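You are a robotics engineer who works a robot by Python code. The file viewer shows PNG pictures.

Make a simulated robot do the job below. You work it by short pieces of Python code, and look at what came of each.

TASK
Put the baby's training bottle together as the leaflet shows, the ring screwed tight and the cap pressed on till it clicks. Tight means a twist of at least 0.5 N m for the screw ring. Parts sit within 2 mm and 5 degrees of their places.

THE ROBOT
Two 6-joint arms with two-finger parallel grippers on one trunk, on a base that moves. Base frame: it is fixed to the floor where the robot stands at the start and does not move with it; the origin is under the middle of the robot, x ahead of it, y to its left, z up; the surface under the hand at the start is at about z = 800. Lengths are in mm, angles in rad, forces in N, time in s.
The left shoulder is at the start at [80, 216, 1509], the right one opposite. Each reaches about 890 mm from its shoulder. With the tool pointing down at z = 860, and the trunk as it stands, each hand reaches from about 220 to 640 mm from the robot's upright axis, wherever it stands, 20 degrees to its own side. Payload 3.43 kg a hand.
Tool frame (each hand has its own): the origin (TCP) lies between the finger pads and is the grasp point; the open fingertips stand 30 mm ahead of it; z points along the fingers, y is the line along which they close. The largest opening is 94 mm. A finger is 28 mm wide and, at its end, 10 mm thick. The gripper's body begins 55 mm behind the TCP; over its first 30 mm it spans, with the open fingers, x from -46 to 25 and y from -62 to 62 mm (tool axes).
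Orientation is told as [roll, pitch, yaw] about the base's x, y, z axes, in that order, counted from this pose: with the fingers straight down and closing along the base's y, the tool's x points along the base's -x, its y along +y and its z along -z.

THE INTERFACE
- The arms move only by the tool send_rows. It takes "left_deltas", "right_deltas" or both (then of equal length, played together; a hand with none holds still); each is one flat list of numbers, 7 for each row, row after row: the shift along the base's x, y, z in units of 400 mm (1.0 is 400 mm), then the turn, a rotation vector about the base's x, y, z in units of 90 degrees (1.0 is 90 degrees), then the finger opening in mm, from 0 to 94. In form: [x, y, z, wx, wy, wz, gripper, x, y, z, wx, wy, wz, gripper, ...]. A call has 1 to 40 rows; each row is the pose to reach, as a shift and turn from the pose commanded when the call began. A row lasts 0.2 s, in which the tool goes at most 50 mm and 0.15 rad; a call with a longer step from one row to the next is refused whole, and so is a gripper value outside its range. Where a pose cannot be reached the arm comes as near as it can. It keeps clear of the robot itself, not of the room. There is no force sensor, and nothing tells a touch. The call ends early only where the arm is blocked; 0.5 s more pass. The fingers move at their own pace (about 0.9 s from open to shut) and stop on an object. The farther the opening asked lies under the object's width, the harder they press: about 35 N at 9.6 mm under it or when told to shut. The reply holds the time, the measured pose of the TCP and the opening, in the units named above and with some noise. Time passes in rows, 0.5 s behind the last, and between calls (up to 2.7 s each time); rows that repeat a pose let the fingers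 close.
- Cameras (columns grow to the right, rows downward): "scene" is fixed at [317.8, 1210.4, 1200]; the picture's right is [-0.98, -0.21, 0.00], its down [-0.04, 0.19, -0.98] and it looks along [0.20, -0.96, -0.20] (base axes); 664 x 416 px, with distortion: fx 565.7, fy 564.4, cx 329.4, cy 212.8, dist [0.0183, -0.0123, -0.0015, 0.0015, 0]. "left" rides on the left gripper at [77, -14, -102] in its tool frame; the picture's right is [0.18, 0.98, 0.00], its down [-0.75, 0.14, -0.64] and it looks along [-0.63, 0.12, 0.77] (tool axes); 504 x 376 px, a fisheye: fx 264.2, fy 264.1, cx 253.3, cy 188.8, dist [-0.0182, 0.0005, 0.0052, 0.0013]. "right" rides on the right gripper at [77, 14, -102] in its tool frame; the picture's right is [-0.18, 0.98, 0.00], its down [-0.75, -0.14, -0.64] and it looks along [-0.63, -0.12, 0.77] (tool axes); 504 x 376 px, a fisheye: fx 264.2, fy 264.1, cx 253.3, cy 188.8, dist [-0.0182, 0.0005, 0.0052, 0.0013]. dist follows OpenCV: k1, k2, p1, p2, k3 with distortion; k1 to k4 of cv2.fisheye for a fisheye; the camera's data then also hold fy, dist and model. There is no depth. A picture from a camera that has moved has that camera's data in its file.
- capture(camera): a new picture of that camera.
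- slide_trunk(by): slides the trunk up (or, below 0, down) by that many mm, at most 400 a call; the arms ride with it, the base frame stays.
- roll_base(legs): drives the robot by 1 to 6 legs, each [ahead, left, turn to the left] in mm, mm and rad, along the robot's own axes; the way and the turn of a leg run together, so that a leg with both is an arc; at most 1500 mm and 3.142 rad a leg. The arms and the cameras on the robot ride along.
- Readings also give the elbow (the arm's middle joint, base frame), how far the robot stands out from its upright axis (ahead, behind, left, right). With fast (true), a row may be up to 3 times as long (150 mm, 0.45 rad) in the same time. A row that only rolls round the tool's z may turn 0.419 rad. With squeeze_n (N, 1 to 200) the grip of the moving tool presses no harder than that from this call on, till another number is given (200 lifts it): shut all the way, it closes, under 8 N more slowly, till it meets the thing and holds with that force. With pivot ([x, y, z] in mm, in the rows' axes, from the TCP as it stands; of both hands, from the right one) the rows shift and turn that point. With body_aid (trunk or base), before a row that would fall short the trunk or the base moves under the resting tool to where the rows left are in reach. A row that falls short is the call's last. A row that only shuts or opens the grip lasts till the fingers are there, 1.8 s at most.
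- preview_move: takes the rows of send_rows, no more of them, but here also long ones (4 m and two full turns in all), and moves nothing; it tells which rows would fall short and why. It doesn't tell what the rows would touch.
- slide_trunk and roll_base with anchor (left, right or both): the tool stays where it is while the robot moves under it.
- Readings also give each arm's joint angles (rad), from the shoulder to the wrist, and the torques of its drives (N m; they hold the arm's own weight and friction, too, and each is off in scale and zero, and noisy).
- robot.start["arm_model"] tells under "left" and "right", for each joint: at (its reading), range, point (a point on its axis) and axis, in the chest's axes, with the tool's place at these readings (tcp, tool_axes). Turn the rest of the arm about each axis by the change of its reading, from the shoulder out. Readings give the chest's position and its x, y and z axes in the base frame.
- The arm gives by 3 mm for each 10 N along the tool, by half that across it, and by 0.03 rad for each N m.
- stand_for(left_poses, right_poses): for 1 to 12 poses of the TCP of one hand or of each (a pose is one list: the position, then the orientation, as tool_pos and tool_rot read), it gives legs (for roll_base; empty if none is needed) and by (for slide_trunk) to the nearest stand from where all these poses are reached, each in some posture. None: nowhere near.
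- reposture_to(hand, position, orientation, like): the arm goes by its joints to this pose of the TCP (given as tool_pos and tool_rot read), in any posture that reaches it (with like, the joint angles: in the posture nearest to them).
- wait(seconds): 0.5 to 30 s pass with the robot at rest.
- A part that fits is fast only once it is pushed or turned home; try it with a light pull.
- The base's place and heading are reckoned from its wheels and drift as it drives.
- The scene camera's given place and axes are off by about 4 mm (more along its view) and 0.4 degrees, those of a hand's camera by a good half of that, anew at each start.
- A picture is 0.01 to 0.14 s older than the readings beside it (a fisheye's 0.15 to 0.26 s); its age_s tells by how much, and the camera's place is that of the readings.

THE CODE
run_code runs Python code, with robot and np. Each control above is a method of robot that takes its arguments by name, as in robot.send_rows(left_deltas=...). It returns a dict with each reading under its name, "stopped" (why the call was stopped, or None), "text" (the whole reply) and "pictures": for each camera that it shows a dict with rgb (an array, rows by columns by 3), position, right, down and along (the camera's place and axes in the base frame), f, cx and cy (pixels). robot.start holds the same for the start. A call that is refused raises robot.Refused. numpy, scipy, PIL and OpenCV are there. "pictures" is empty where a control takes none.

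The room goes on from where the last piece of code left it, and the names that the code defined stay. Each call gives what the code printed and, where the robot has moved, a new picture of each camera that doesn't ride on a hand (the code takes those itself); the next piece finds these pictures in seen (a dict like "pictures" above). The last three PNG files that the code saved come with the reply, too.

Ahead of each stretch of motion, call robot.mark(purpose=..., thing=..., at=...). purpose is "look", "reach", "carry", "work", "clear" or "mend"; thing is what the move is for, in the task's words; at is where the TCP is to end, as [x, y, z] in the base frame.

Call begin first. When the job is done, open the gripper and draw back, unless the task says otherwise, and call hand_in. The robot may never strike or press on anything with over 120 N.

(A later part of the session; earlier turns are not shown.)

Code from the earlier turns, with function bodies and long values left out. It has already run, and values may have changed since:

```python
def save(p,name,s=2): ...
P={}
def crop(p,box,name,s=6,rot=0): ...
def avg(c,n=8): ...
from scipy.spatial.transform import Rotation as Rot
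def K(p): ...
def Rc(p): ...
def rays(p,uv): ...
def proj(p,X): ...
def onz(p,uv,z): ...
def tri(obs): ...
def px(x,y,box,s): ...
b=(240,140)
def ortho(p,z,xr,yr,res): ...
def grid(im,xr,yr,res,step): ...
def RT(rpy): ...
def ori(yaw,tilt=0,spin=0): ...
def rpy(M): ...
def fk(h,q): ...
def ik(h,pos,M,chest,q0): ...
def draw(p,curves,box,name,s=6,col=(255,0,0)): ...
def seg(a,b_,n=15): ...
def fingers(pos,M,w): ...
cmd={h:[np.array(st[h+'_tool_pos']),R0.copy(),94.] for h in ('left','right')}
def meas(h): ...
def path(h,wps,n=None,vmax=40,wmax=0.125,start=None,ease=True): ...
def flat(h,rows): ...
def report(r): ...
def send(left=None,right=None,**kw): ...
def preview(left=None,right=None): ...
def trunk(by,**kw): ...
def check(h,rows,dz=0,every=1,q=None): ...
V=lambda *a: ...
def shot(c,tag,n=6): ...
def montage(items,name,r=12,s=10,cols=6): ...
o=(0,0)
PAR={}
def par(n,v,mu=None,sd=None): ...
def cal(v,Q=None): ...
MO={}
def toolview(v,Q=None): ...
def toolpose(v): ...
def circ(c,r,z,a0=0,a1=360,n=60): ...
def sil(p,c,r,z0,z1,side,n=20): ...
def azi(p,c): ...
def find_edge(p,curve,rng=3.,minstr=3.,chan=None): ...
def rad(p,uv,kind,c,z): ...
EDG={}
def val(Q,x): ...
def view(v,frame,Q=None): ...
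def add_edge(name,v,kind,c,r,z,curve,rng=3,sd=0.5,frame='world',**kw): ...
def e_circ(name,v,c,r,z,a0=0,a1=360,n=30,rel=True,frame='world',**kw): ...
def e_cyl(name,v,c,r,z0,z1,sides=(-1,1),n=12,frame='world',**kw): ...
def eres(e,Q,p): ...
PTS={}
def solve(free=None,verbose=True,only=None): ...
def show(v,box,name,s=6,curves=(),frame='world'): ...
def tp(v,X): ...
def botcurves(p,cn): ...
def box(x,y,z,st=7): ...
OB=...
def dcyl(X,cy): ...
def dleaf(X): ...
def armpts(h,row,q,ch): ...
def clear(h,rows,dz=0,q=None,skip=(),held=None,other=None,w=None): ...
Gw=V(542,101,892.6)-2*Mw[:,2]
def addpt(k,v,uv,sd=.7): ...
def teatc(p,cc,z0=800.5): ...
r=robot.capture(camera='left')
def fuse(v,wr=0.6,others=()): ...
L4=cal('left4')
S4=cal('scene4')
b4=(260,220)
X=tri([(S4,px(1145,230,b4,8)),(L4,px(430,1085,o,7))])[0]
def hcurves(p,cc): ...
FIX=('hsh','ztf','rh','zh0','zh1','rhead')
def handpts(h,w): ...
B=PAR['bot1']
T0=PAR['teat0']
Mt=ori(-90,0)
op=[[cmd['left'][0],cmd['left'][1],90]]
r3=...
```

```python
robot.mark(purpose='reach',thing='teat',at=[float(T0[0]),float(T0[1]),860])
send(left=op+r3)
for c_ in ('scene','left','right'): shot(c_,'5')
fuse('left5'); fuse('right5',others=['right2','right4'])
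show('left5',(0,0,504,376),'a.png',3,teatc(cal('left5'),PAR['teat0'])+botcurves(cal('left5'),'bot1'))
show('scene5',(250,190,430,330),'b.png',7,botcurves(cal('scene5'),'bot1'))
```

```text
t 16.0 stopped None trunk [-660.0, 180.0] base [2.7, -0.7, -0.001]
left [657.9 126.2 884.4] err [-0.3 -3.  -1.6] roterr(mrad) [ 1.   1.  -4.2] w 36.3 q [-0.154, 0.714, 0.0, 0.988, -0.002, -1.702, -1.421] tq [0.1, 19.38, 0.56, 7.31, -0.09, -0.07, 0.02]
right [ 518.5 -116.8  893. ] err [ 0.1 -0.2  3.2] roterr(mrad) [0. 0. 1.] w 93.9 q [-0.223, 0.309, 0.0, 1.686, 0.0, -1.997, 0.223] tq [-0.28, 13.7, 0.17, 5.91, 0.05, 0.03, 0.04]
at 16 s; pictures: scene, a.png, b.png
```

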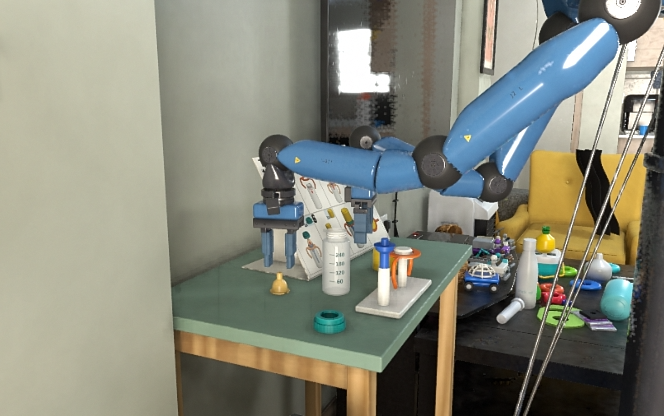

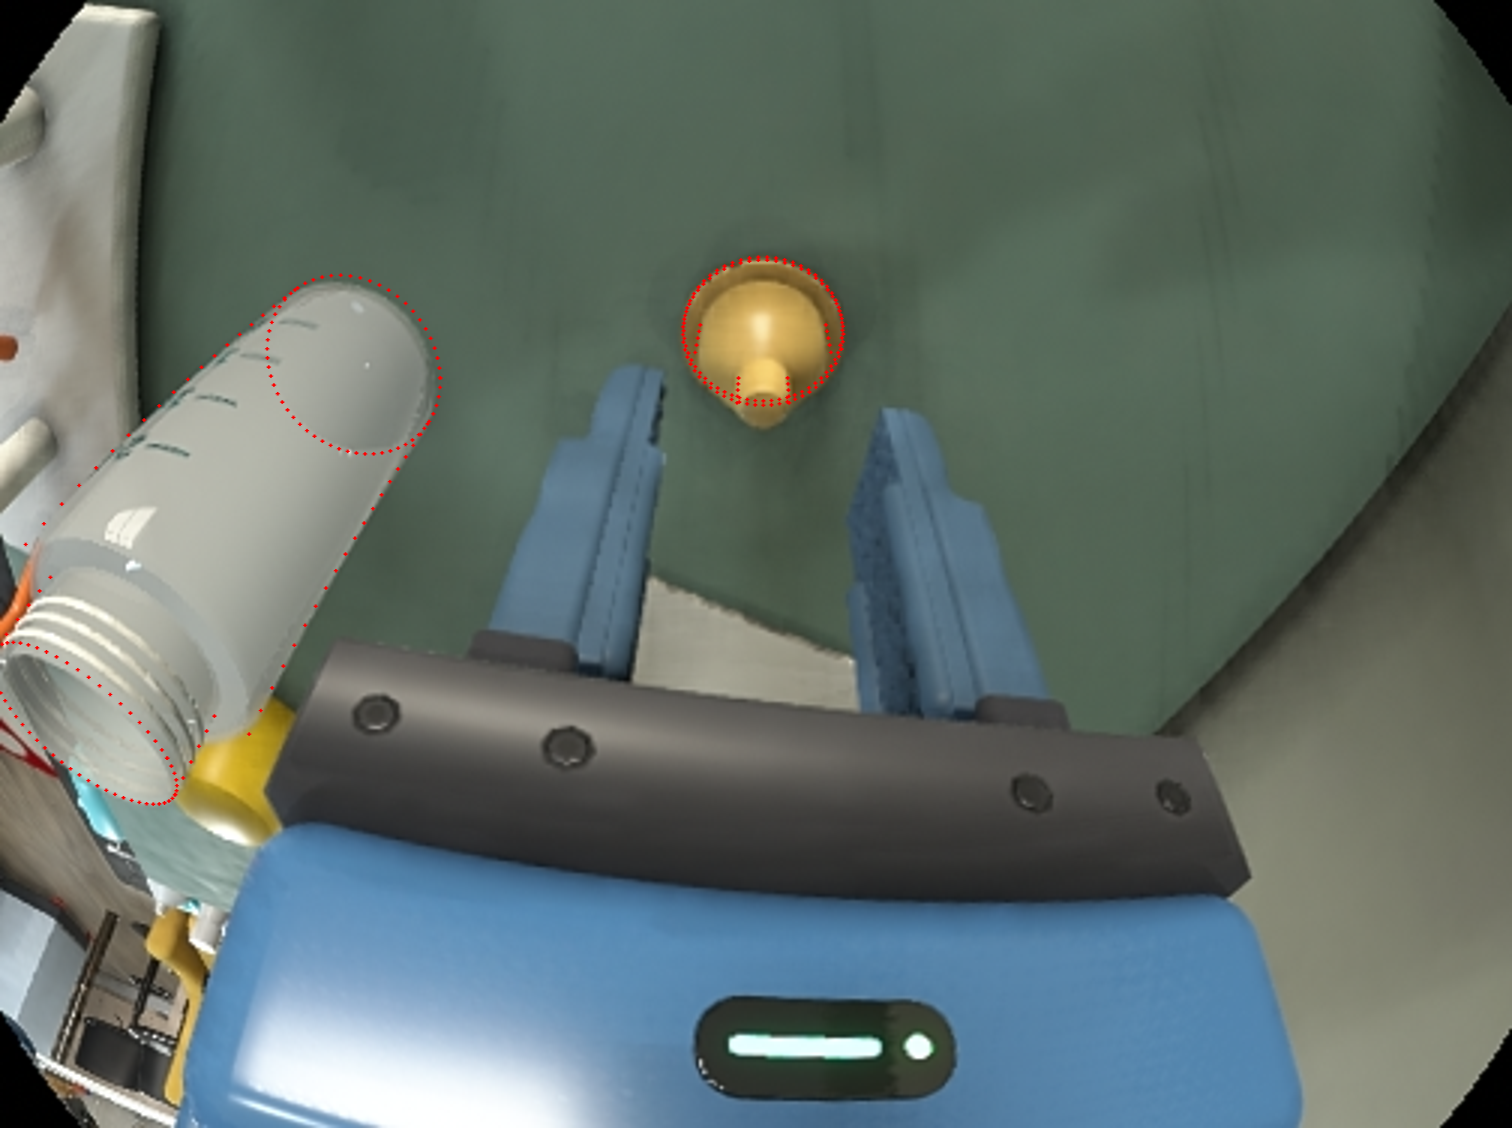

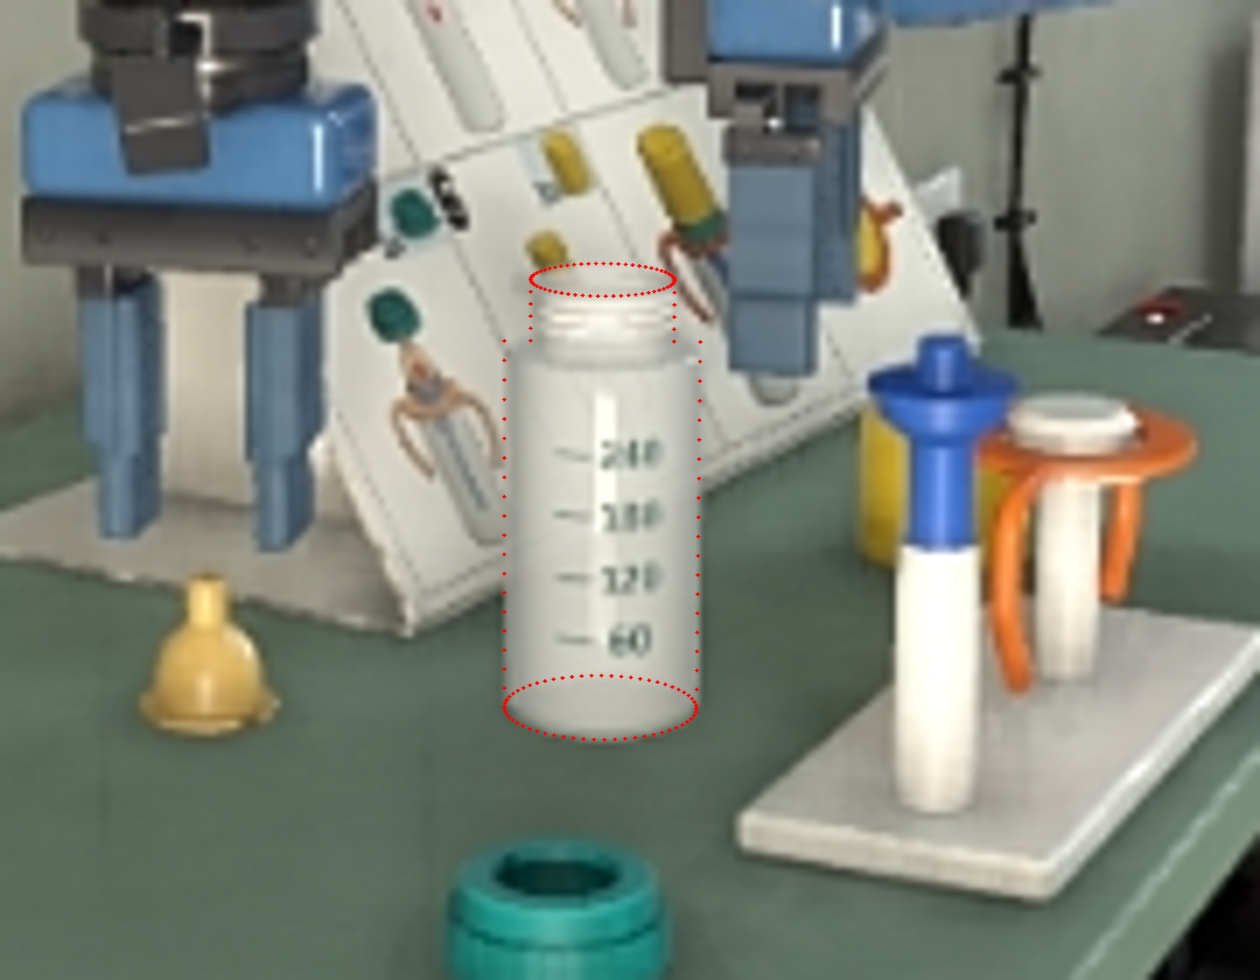

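```python
par('bot2',PAR['bot1']); par('ztf',[802.5],sd=[1.5])
e_circ('tf_l5','left5','teat0','rtf','ztf',-110,110,30,rng=2)
e_cyl('b2l5','left5','bot2','rb',808,900,sides=(-1,),rng=3)
e_cyl('b2l5','left5','bot2','rb',808,850,sides=(1,),rng=3,n=6)
e_cyl('b2r5','right5','bot2','rb',808,850,rng=3); e_cyl('b2s5','scene5','bot2','rb',808,850,rng=2)
e_circ('b2botl5','left5','bot2','rbb','zt',-60,60,12); e_circ('b2botr5','right5','bot2','rbb','zt',-60,60,12)
e_circ('b2topl5','left5','bot2','rn','hb',190,290,12,rng=2.5)
b5=(250,190)
PTS['sf6']=('scene5','world',tp('left5',(13.5,23,29.5)),px(117,538,b5,7),.6)
PTS['sf7']=('scene5','world',tp('left5',(13.5,-23,29.5)),px(272,551,b5,7),.6)
PTS['sf8']=('scene5','world',tp('right5',(0,57,29.5)),px(769,375,b5,7),.6)
FIX=('hsh','rh','zh0','zh1','rhead')
solve(free=[n for n in PAR if n not in FIX])
t,M=toolpose('left5'); print('tool',t,'teat in tool',M.T@(np.r_[PAR['teat0'],835]-t))
show('left5',(210,70,300,160),'a.png',12,[circ(PAR['teat0'],4.5,PAR['ztip'][0])])
show('left5',(0,80,160,280),'b.png',6,botcurves(cal('left5'),'bot2'))
```

```text
edge b0neck1 4 med -0.13 sd 0.65
  edge b1right4-1 6 med 0.30 sd 0.75
  edge tf_l4 20 med 0.17 sd 0.82
  edge tn_s11 4 med -0.42 sd 0.11
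  edge tf_r4 12 med -0.11 sd 0.61
  edge hp_l41 10 med -0.04 sd 0.80
  edge b2r5-1 5 med 0.12 sd 0.65
  edge b2botl5 12 med 0.29 sd 1.10
  edge b2botr5 12 med 0.31 sd 1.04
  edge b2topl5 11 med -0.03 sd 0.71
c_scene [-3.6 -1.  -3.6 -4.9  2.6  1.2] +- [1.9 1.9 1.8 2.2 2.1 2.5]
c_left [ 0.3 -0.8 -0.3 -0.3 -0.9 -3.7] +- [2.  1.7 1.1 0.3 0.6 0.6]
c_right [-1.8  2.9 -1.6  0.7  0.5  3. ] +- [2.1 1.8 1.4 0.3 0.6 0.6]
p_BL [615.3  52.4 802.5] +- [0.6 0.8 0.8]
p_BR [ 478.8 -349.5  802.5] +- [1.1 3.4 3.4]
p_TL [ 753.     9.6 1066.7] +- [3.  4.8 1.8]
p_TR [ 616.1 -389.2 1067.1] +- [2.9 5.4 1.9]
p_foot [795.3 -10.7 802.5] +- [1.9 2.5 1.5]
p_ring [516.6 290.2 822.3] +- [0.8 0.9 1.2]
fing [13.5 13.7 29.4 47.6] +- [0.5 0.8 0.8 0.3]
scr [ 24.8 -64.7  38.7  21.3] +- [0.8 0.7 0.6 0.3]
zt [800.9] +- [0.6]
bot0 [820.7 105.3] +- [0.7 0.6]
rb [28.8] +- [0.1]
rn [21.1] +- [0.1]
hb [932.5] +- [0.5]
rbb [26.8] +- [0.3]
cap0 [462.5 -84.1] +- [0.5 0.5]
rc [28.1] +- [0.3]
hc [845.1] +- [2.1]
bot1 [543.6 102.6] +- [0.3 0.6]
bot0b [821.3 104.6] +- [0.8 0.6]
teat0 [658.3 128.2] +- [0.4 0.5]
rtf [20.4] +- [0.2]
ztf [803.3] +- [1.3]
rnip [6.] +- [0.1]
ztip [841.4] +- [0.6]
hp [407.3  71.2] +- [0.7 1.1]
rhp [9.1] +- [0.2]
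bot2 [543.3 101.7] +- [0.4 0.5]
tool [658.4 125.9 884.6] teat in tool [ 2.2 -0.1 49.6]
at 16 s; pictures: a.png, b.png
```

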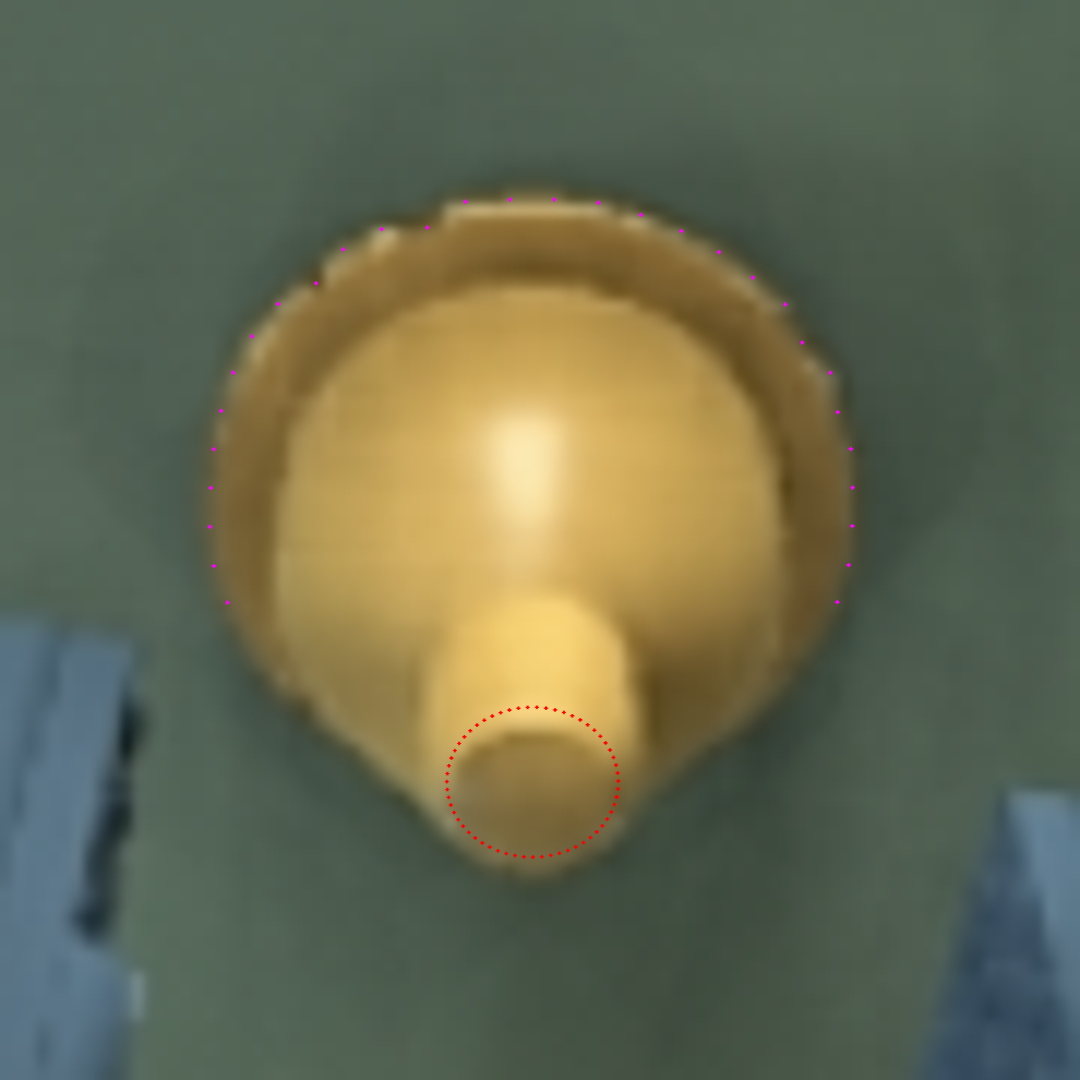

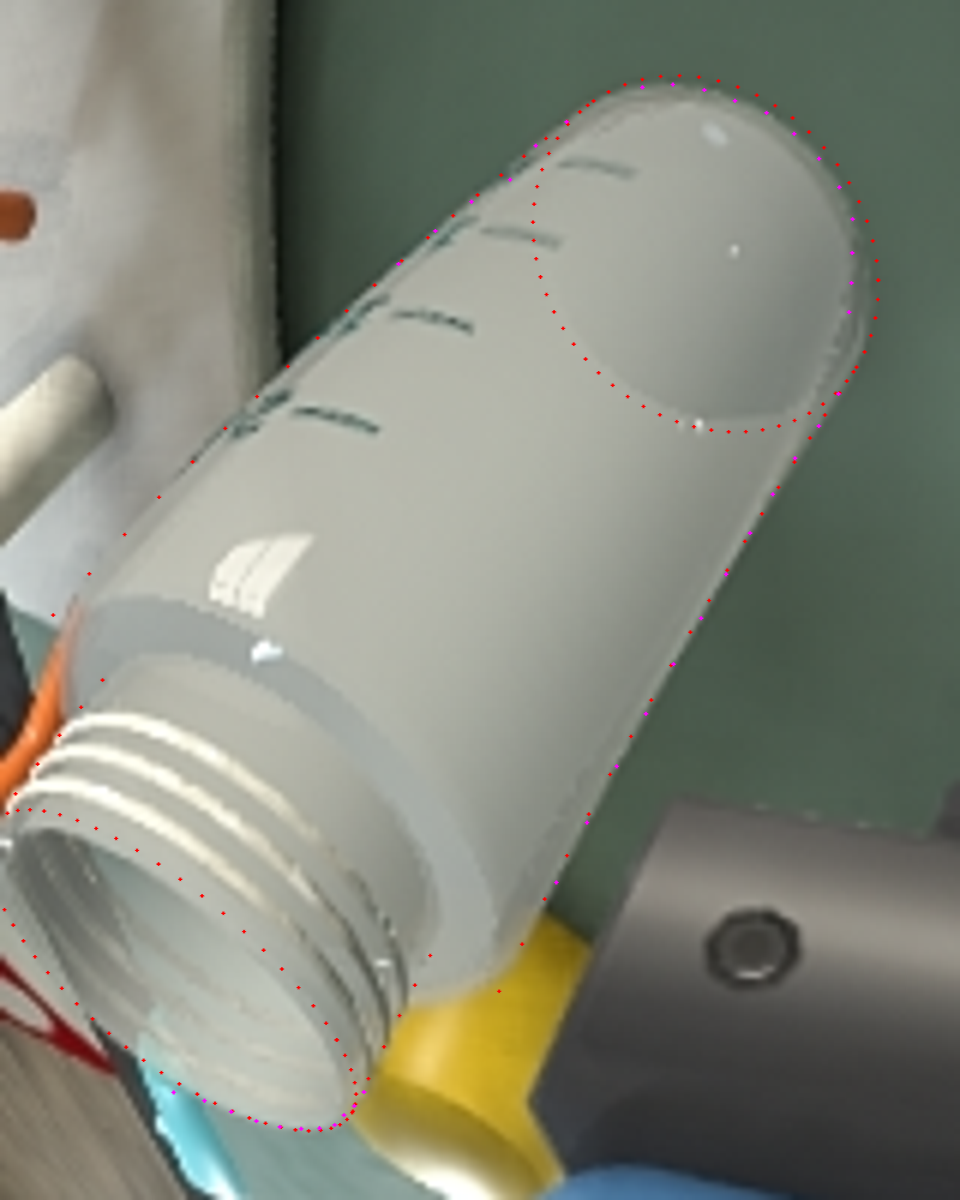

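```python
Gt=cmd['left'][0]+V(-0.1,1.8,859.6-884.6)
robot.mark(purpose='reach',thing='teat',at=list(Gt))
rr=path('left',[(Gt,Mt,24)],vmax=10)
send(left=rr+[[Gt,Mt,24],[Gt,Mt,6]])
shot('left','6'); shot('scene','6'); fuse('left6')
show('left6',(150,40,360,250),'a.png',6,teatc(cal('left6'),PAR['teat0'],800.9))
show('scene6',(250,230,320,310),'b.png',12,teatc(cal('scene6'),PAR['teat0'],800.9))
```

```text
t 18.3 stopped None trunk [-660.0, 180.0] base [2.7, -0.7, -0.001]
left [658.3 129.  858.3] err [ 0.2 -2.  -2.7] roterr(mrad) [ 1.   2.  -4.2] w 10.8 q [-0.15, 0.717, 0.0, 0.902, -0.002, -1.621, -1.424] tq [0.58, 19.73, 0.36, 6.7, -0.07, 0.1, -0.18]
right [ 518.5 -116.8  893. ] err [ 0.1 -0.2  3.2] roterr(mrad) [0. 0. 1.] w 93.9 q [-0.223, 0.309, 0.0, 1.686, 0.0, -1.997, 0.223] tq [-0.26, 13.73, 0.28, 6.03, 0.04, 0.03, 0.0]
at 18 s; pictures: scene, a.png, b.png
```

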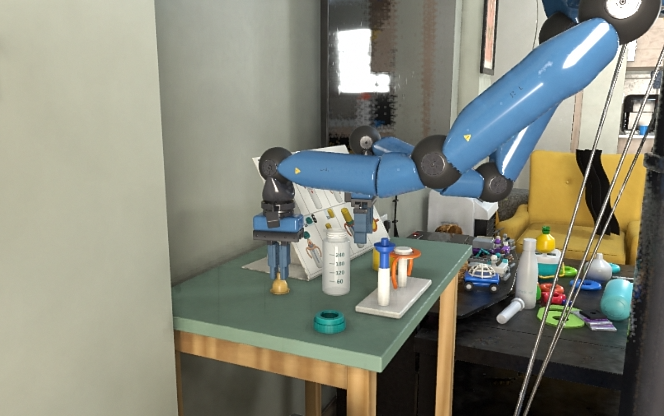

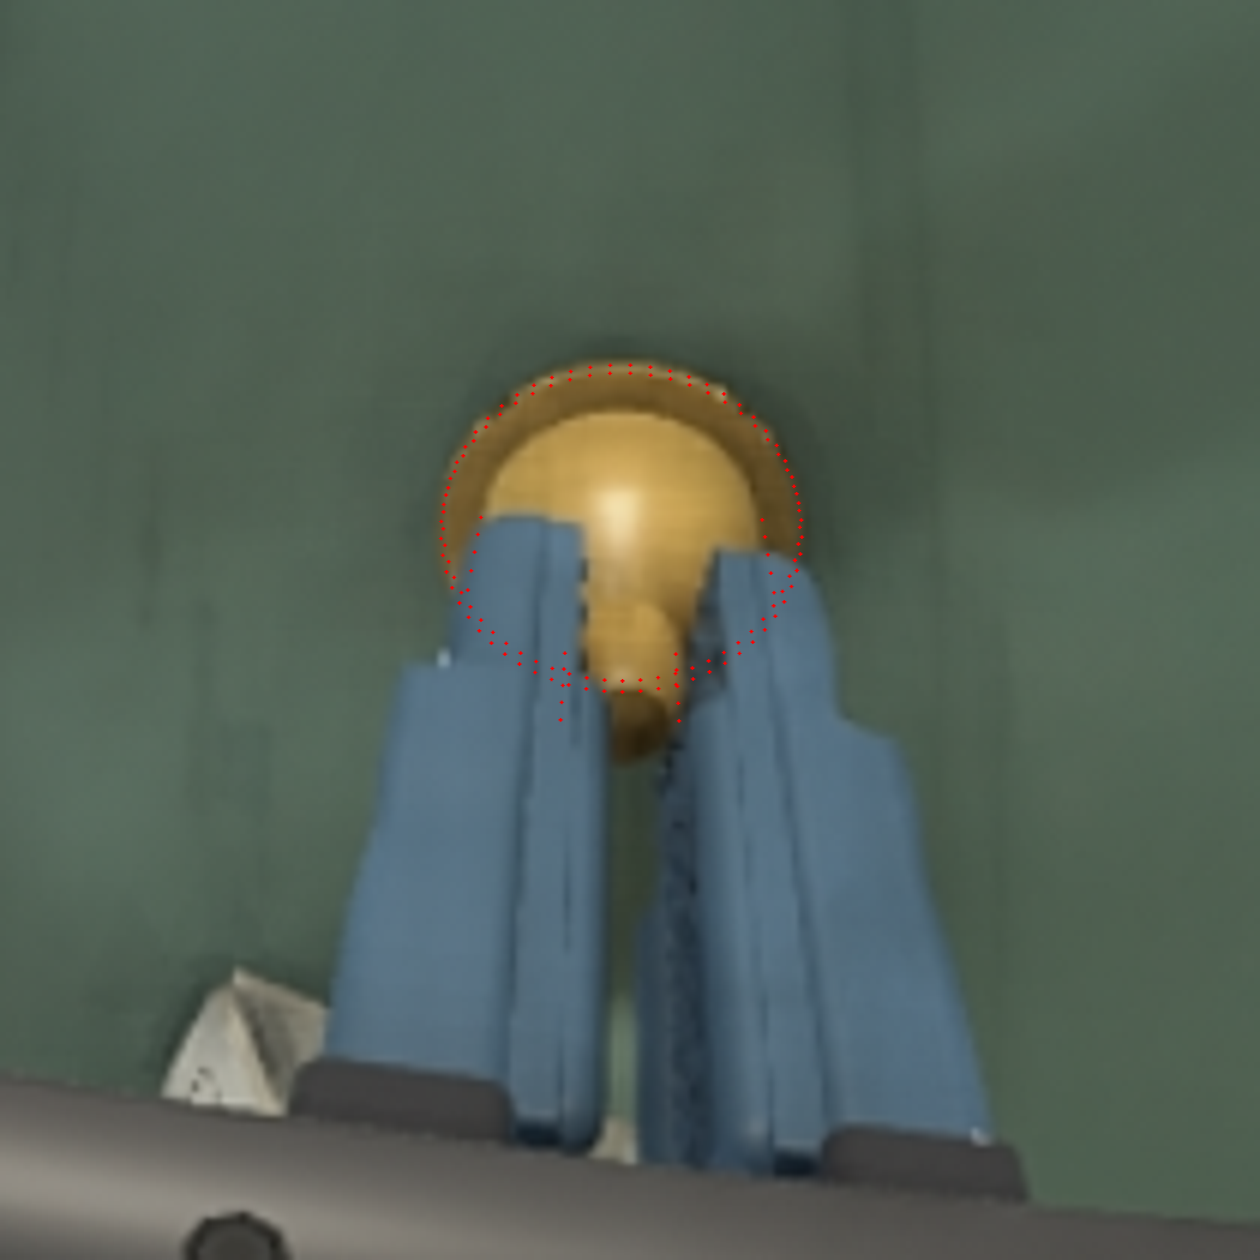

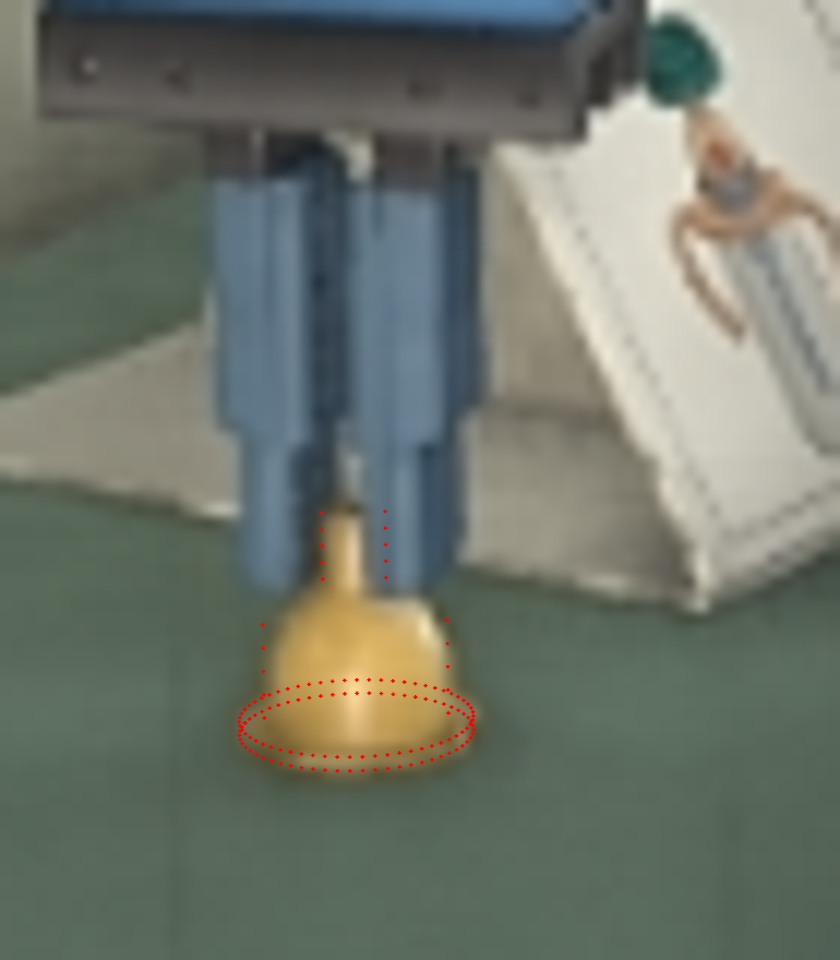

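```python
robot.mark(purpose='carry',thing='teat',at=list(Gt+V(0,0,110)))
trunk(110)
OB.pop('teat')
heldt=np.vstack([circ((0,0),21,58,n=12),circ((0,0),16,40,n=12)])
rl=path('left',[(V(615,345,975),ori(-80,0),6)])
Mh=ori(76.3,0); HP=PAR['hp']
rr=path('right',[(V(445,0,985),ori(48,0),94),(V(HP[0],HP[1],938),Mh,94)])
clear('left',rl,held=heldt,other=rr,w=11); clear('right',rr,other=rl); preview(left=rl,right=rr)
```

```text
t 20.2 stopped None trunk [-770.0, 70.0] base [2.7, -0.7, -0.001]
left [659.1 128.3 968.9] err [ 1.  -2.7 -2.1] roterr(mrad) [ 0.   2.  -2.2] w 10.8 q [-0.15, 0.717, 0.0, 0.909, -0.002, -1.627, -1.422] tq [0.59, 19.25, 0.7, 7.38, -0.13, -0.12, 0.01]
right [ 520.1 -116.3 1001.2] err [1.7 0.3 1.4] roterr(mrad) [0. 0. 1.] w 93.9 q [-0.223, 0.311, 0.0, 1.688, 0.0, -1.998, 0.223] tq [-0.07, 13.96, 0.09, 5.87, 0.08, -0.06, -0.03]
left 8 rows {'bottle': (68.0, 0), 'ik': (-0.0, 7)} q4min 55 q6min -101 q7 -94..-82
right 14 rows {'bottle': (53.6, 13), 'hpost': (18.1, 13), 'ik': (-3.5, 3)} q4min 92 q6min -115 q7 -35..12
14 rows: every row is in reach
at 20 s; pictures: scene
```

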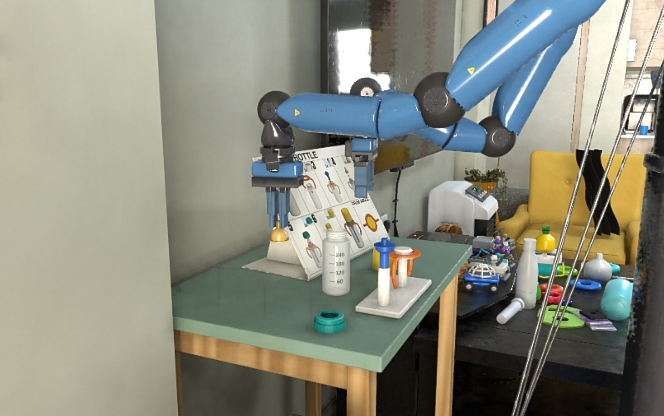

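```python
shot('right','7'); fuse('right7')
rr=path('right',[(V(462,-10,966),ori(42,0),94),(V(HP[0],HP[1],938),Mh,94)])
rl=path('left',[(V(615,345,975),ori(-80,0),6)],n=len(rr)-2)
clear('right',rr,other=rl)
robot.mark(purpose='reach',thing='handle ring',at=[float(HP[0]),float(HP[1]),901])
send(left=rl,right=rr)
for c_ in ('scene','left','right'): shot(c_,'8')
fuse('left8'); fuse('right8')
show('right8',(0,0,504,376),'a.png',3,hcurves(cal('right8'),PAR['hp'])+botcurves(cal('right8'),'bot2'))
save(P['left8'],'b.png',2)
```

```text
right 14 rows {'bottle': (53.3, 12), 'hpost': (18.1, 13), 'ik': (-0.0, 13)} q4min 92 q6min -115 q7 -35..12
t 24.1 stopped None trunk [-770.0, 70.0] base [2.7, -0.7, -0.001]
left [615.2 343.3 972.7] err [ 0.2 -1.7 -2.3] roterr(mrad) [ 6.5  3.2 -1.7] w 10.8 q [0.232, 0.583, 0.0, 1.159, -0.005, -1.744, -1.63] tq [0.08, 17.82, 0.48, 6.52, -0.09, -0.01, -0.06]
right [407.1  72.7 934.3] err [-0.2  1.5 -3.7] roterr(mrad) [-2.4  2.7 -1.7] w 93.9 q [-0.721, 0.23, 0.0, 1.588, -0.002, -1.822, -0.611] tq [-0.51, 13.07, 0.23, 6.06, 0.0, 0.09, 0.07]
at 24 s; pictures: scene, a.png, b.png
```

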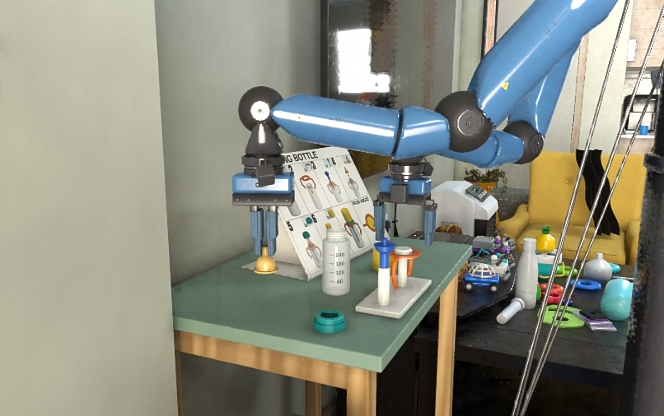

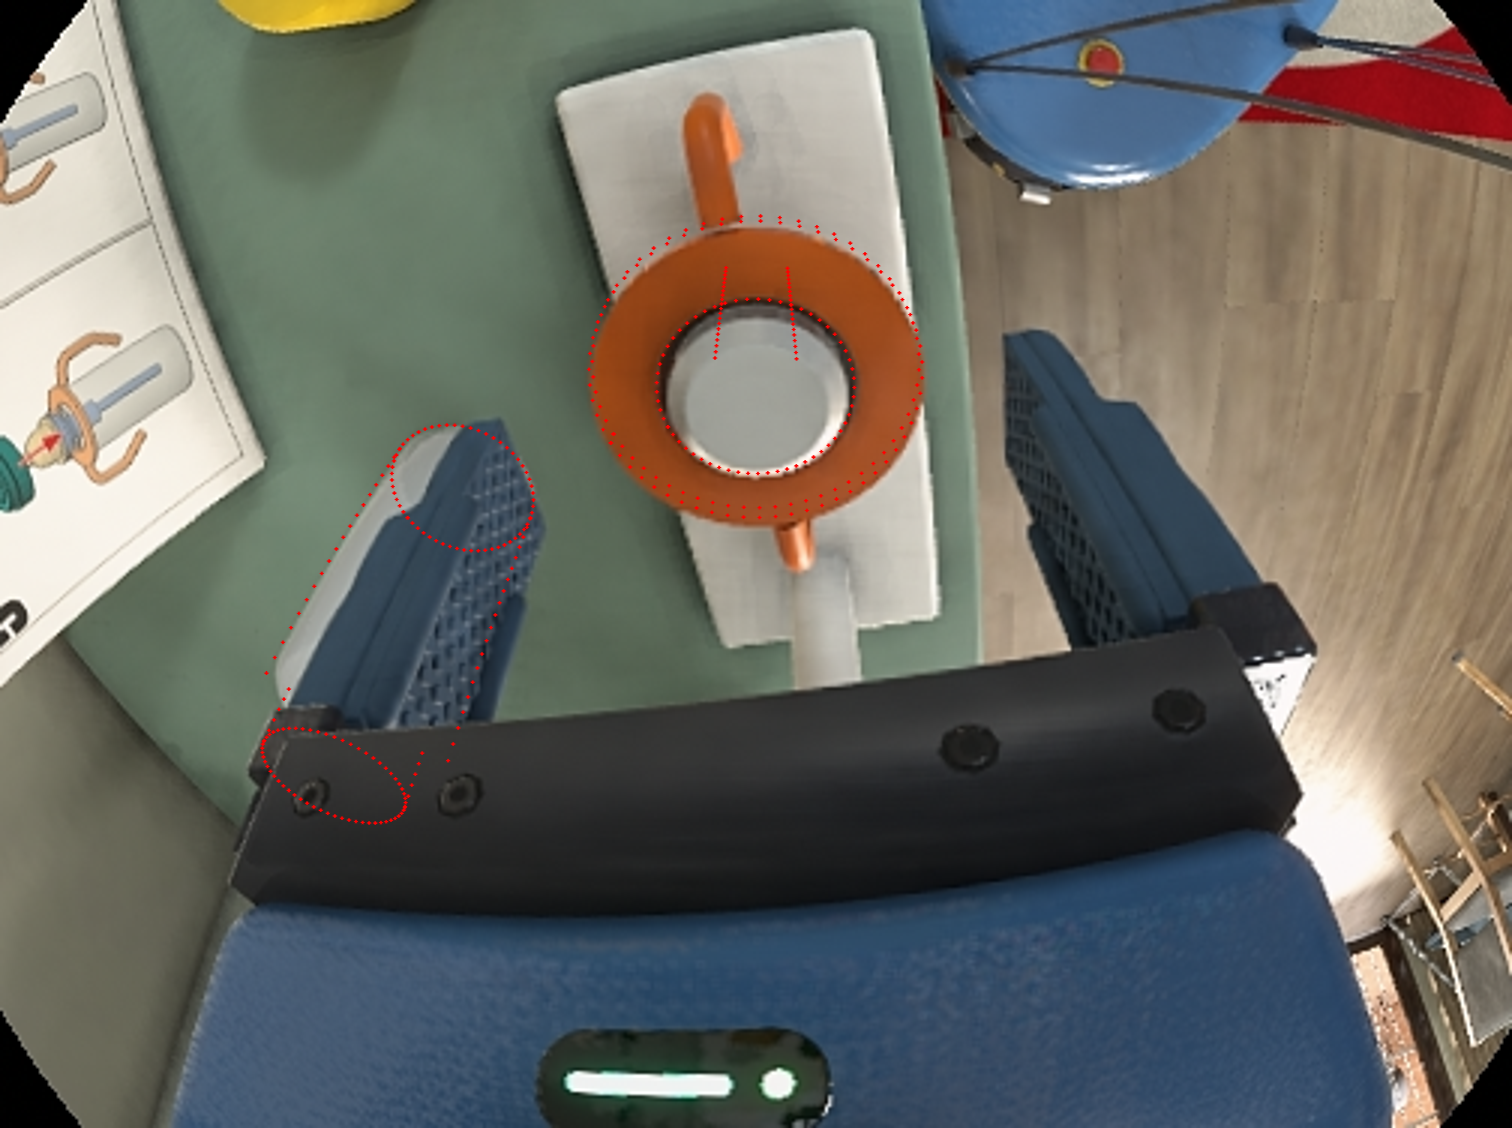

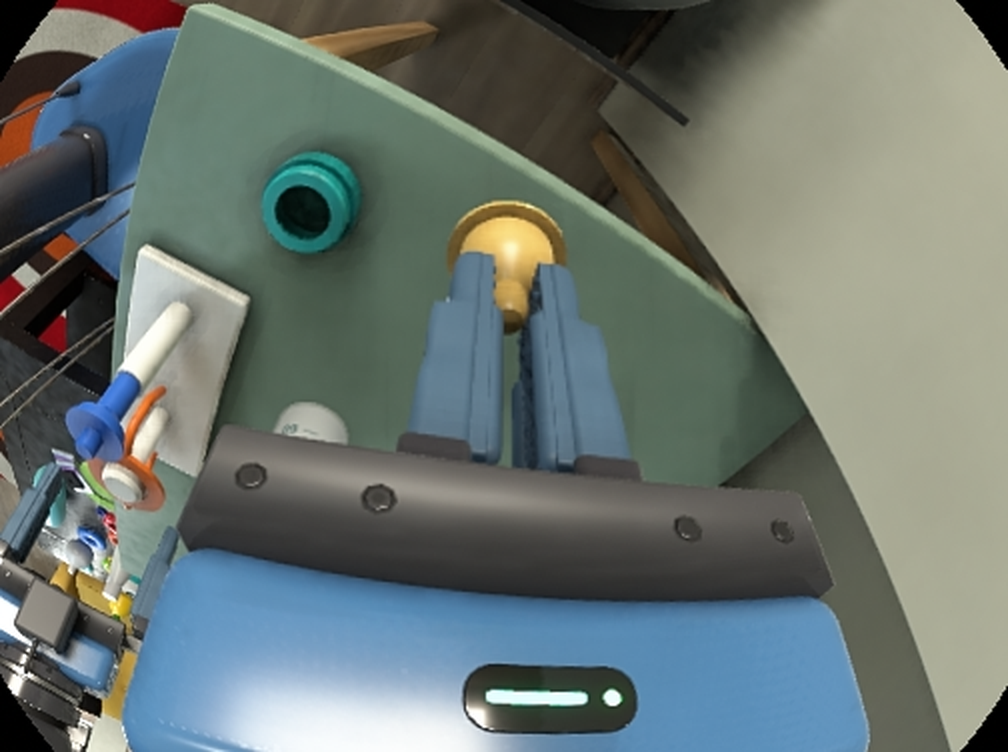

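```python
par('h0',PAR['hp']+[0.3,1.5]); par('rhi',[21.8])
PAR['zh1'][:]=885.3
e_circ('h_r8far','right8','h0','rh','zh1',100,260,24,rng=3)
e_circ('h_r8near1','right8','h0','rh','zh0',20,75,8,rng=3); e_circ('h_r8near2','right8','h0','rh','zh0',-75,-20,8,rng=3)
e_circ('h_r8in','right8','h0','rhi','zh1',-80,80,20,rng=2)
e_circ('h_l4lo','left4','h0','rh','zh0',-50,-15,6,rng=2);e_circ('h_l4up','left4','h0','rh','zh1',-50,-15,6,rng=2)
e_circ('h_l4lo2','left4','h0','rh','zh0',15,50,6,rng=2);e_circ('h_l4up2','left4','h0','rh','zh1',15,50,6,rng=2)
addpt('BL','right8',px(266,463,o,3)); addpt('ring','left8',px(304,208,o,2))
par('p_rk1',[484,211,808]); 
for v,uv in (('right8',px(724,649,o,3)),('left8',px(250,297,o,2)),('left5',px(160,10,o,3))): addpt('rk1',v,uv,1.5)
e_cyl('b2r8','right8','bot2','rb',815,900,sides=(1,-1),rng=2.5)
show('right8',(180,10,330,210),'a.png',7,[circ(PAR['h0'],21.8,885.3)])
show('left4',(0,100,120,170),'b.png',9)
show('right8',(70,120,200,260),'c.png',7)
```

```text
at 24 s; pictures: a.png, b.png, c.png
```

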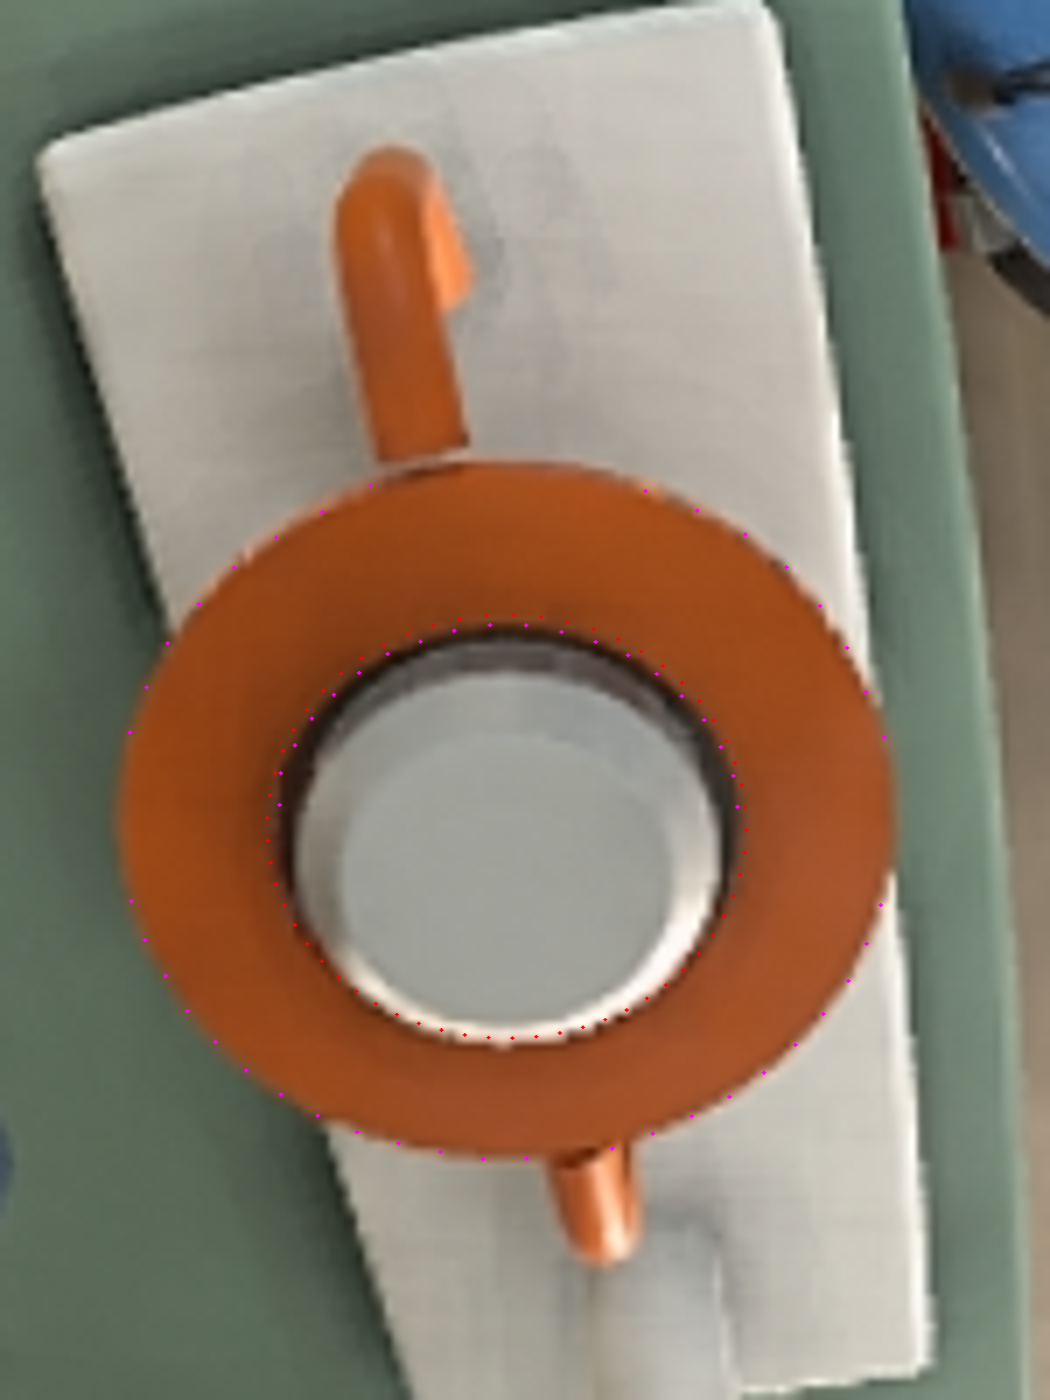

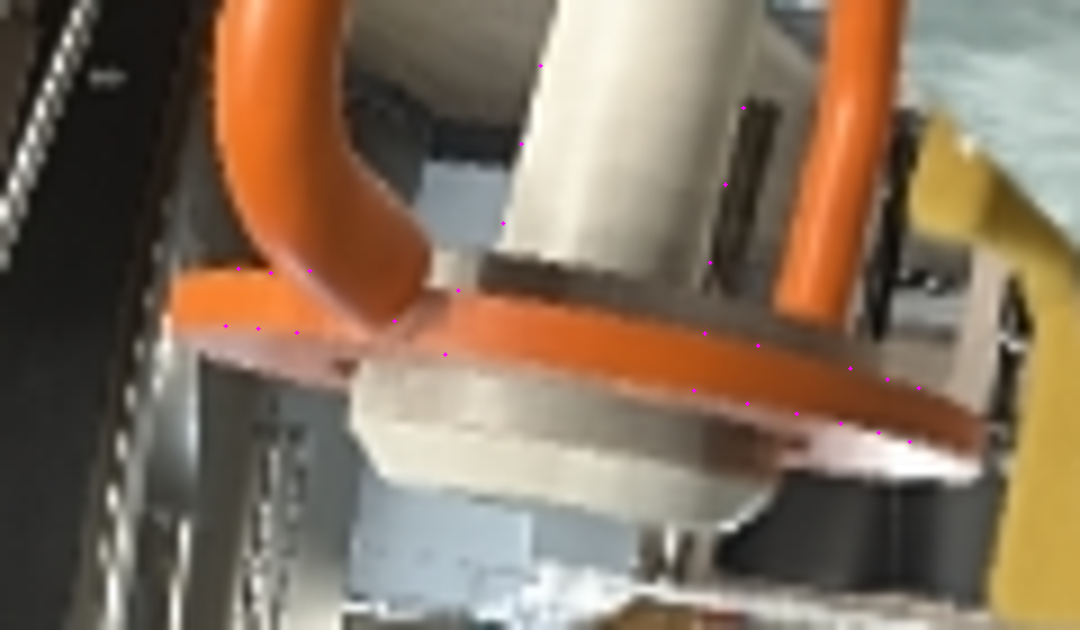

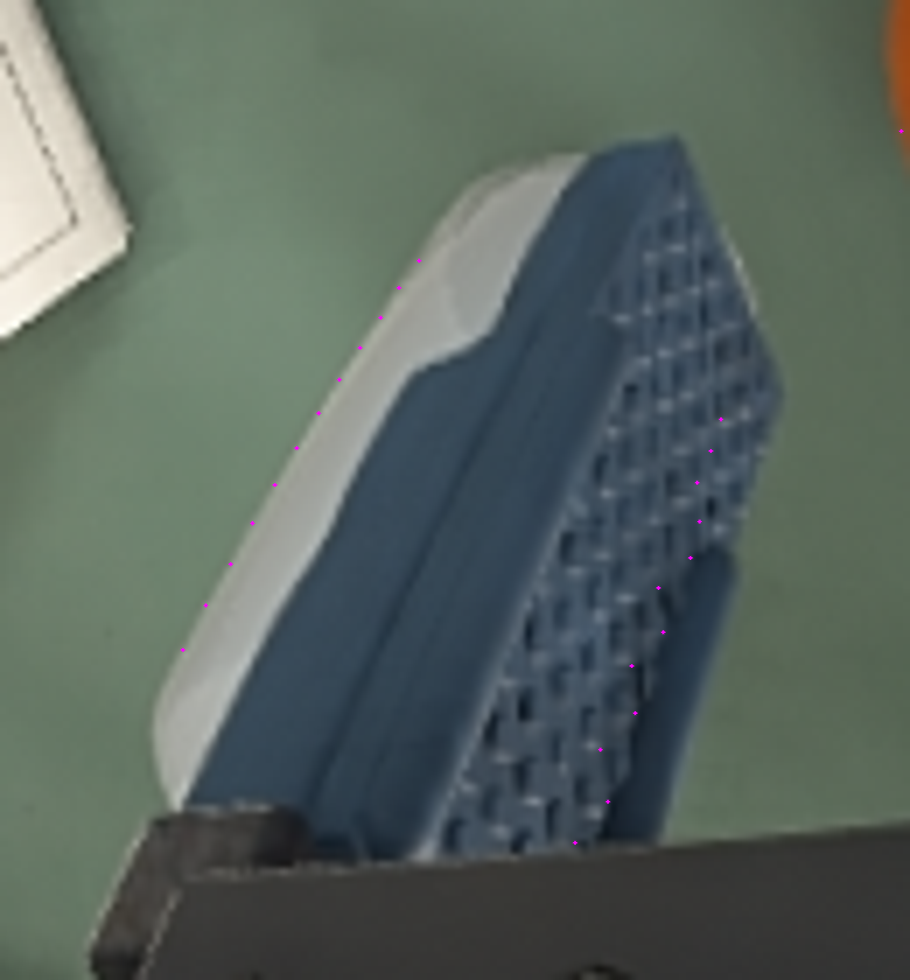

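```python
for k in ('b2r81','b2r8-1'):
    if EDG[k]['uv'][:,0].mean()>145: EDG.pop(k)
for k in ('h_l4lo','h_l4up','h_l4lo2','h_l4up2'):
    e=EDG[k]; m=(e['uv'][:,0]<31.5)|(e['uv'][:,0]>60); e['uv']=e['uv'][m]; e['g']=e['g'][m]
for k in ('b2botl5','b2botr5','b1botr4','b1bots4','b0botleft2','b0botscene1'): EDG[k]['sd']*=2.5
FIX=('hsh','rhead')
solve(free=[n for n in PAR if n not in FIX])
def truetool(v):
    # tool pose as corrected by the view's fitted offset
    pw=cal(v); pt=toolview(v); M=Rc(pw)@Rc(pt).T; return pw['position']-M@pt['position'],M
t,M=truetool('right8'); print('tool',t,np.degrees(rpy(M)),'ring in tool',M.T@(np.r_[PAR['h0'],883]-t))
R8=cal('right8'); A=onz(R8,[px(420,440,(180,10),7),px(385,215,(180,10),7)],880); Bq=onz(R8,px(605,1250,(180,10),7),870); print(A,Bq,np.degrees(np.arctan2(*(Bq[0]-onz(R8,px(385,200,(180,10),7),870)[0])[1::-1])))
```

```text
pt BLright8 [0.1 1.1]
  edge b0botscene1 12 med -0.41 sd 0.18
  edge b0neck1 4 med -0.10 sd 0.65
  edge b1right4-1 6 med 0.28 sd 0.75
  edge tf_l4 20 med 0.14 sd 0.82
  edge tf_r4 12 med -0.20 sd 0.62
  edge hp_l41 10 med -0.03 sd 0.80
  edge b2r5-1 5 med 0.21 sd 0.65
  edge b2botl5 12 med 0.31 sd 1.13
  edge b2botr5 12 med 0.74 sd 1.06
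  edge b2topl5 11 med -0.03 sd 0.73
c_scene [-3.1 -0.6 -2.8 -5.3  3.2  0.8] +- [1.9 1.9 2.1 2.2 2.2 2.5]
c_left [ 0.1 -1.1 -0.1 -0.3 -0.9 -4.1] +- [1.8 1.7 1.1 0.3 0.5 0.5]
c_right [-1.3  1.6 -2.   0.7  0.6  2.6] +- [2.1 1.7 1.3 0.3 0.5 0.5]
p_BL [615.4  51.7 801.9] +- [0.6 0.7 0.8]
p_BR [ 478.3 -349.9  802.9] +- [1.1 3.5 3.4]
p_TL [ 752.4   10.2 1066.9] +- [3.1 4.9 1.8]
p_TR [ 615.7 -389.3 1067.6] +- [2.9 5.4 1.9]
p_foot [795.  -10.4 802.5] +- [1.9 2.5 1.5]
p_ring [516.9 290.7 821.3] +- [0.6 0.8 1.2]
fing [13.6 13.6 29.3 47.6] +- [0.5 0.8 0.8 0.3]
scr [ 24.9 -64.9  38.8  21.3] +- [0.8 0.7 0.6 0.3]
zt [800.7] +- [0.6]
bot0 [820.6 105.4] +- [0.7 0.7]
rb [28.8] +- [0.1]
rn [21.1] +- [0.2]
hb [932.6] +- [0.5]
rbb [26.6] +- [0.5]
cap0 [462.3 -84.3] +- [0.5 0.5]
rc [28.2] +- [0.3]
hc [845.] +- [2.1]
bot1 [543.5 102.6] +- [0.3 0.5]
bot0b [821.2 104.7] +- [0.8 0.6]
teat0 [658.3 128.3] +- [0.4 0.5]
rtf [20.4] +- [0.2]
ztf [802.8] +- [1.2]
rnip [6.] +- [0.1]
ztip [841.2] +- [0.6]
hp [407.2  71.5] +- [0.7 1. ]
rhp [9.1] +- [0.2]
rh [35.5] +- [0.2]
zh0 [881.9] +- [0.6]
zh1 [885.7] +- [0.6]
bot2 [543.2 102. ] +- [0.4 0.4]
h0 [408.3  73.2] +- [0.6 0.5]
rhi [21.6] +- [0.2]
p_rk1 [486.4 210.6 805.3] +- [1.4 1.3 2. ]
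tool [407.3  71.8 935.6] [ 0.1  0.1 76.2] ring in tool [-1.7 -0.7 52.6]
[[399.8  36.4 880. ]
 [393.8  17.  880. ]] [[422.9 133.1 870. ]] 76.22003776683485
at 24 s; pictures: none, as the robot has not moved
```

```python
t,M=truetool('right8')
Gh=cmd['right'][0]+np.r_[PAR['h0'],902.3]-t
robot.mark(purpose='reach',thing='handle ring',at=list(Gh))
rr=path('right',[(Gh,Mh,84)],vmax=12)
send(right=rr+[[Gh,Mh,84],[Gh,Mh,63]])
shot('right','9'); shot('scene','9'); fuse('right9')
show('right9',(130,0,390,260),'a.png',5,[circ(PAR['h0'],35.5,885.7),circ(PAR['h0'],21.6,885.7)])
show('scene9',(360,200,450,300),'b.png',10,[circ(PAR['h0'],35.5,885.7)])
```

```text
t 25.9 stopped None trunk [-770.0, 70.0] base [2.7, -0.7, -0.001]
left [615.1 343.4 972.8] err [ 0.1 -1.6 -2.2] roterr(mrad) [ 6.5  3.2 -1.7] w 10.8 q [0.232, 0.583, 0.0, 1.159, -0.005, -1.744, -1.63] tq [0.53, 17.93, 0.44, 6.81, -0.12, 0.11, -0.05]
right [408.8  75.2 903.5] err [ 0.5  2.6 -1.2] roterr(mrad) [-3.4  2.9 -1.7] w 70.9 q [-0.724, 0.232, 0.0, 1.485, -0.002, -1.723, -0.607] tq [-0.3, 12.59, 0.35, 5.8, 0.03, 0.01, 0.0]
at 26 s; pictures: scene, a.png, b.png
```

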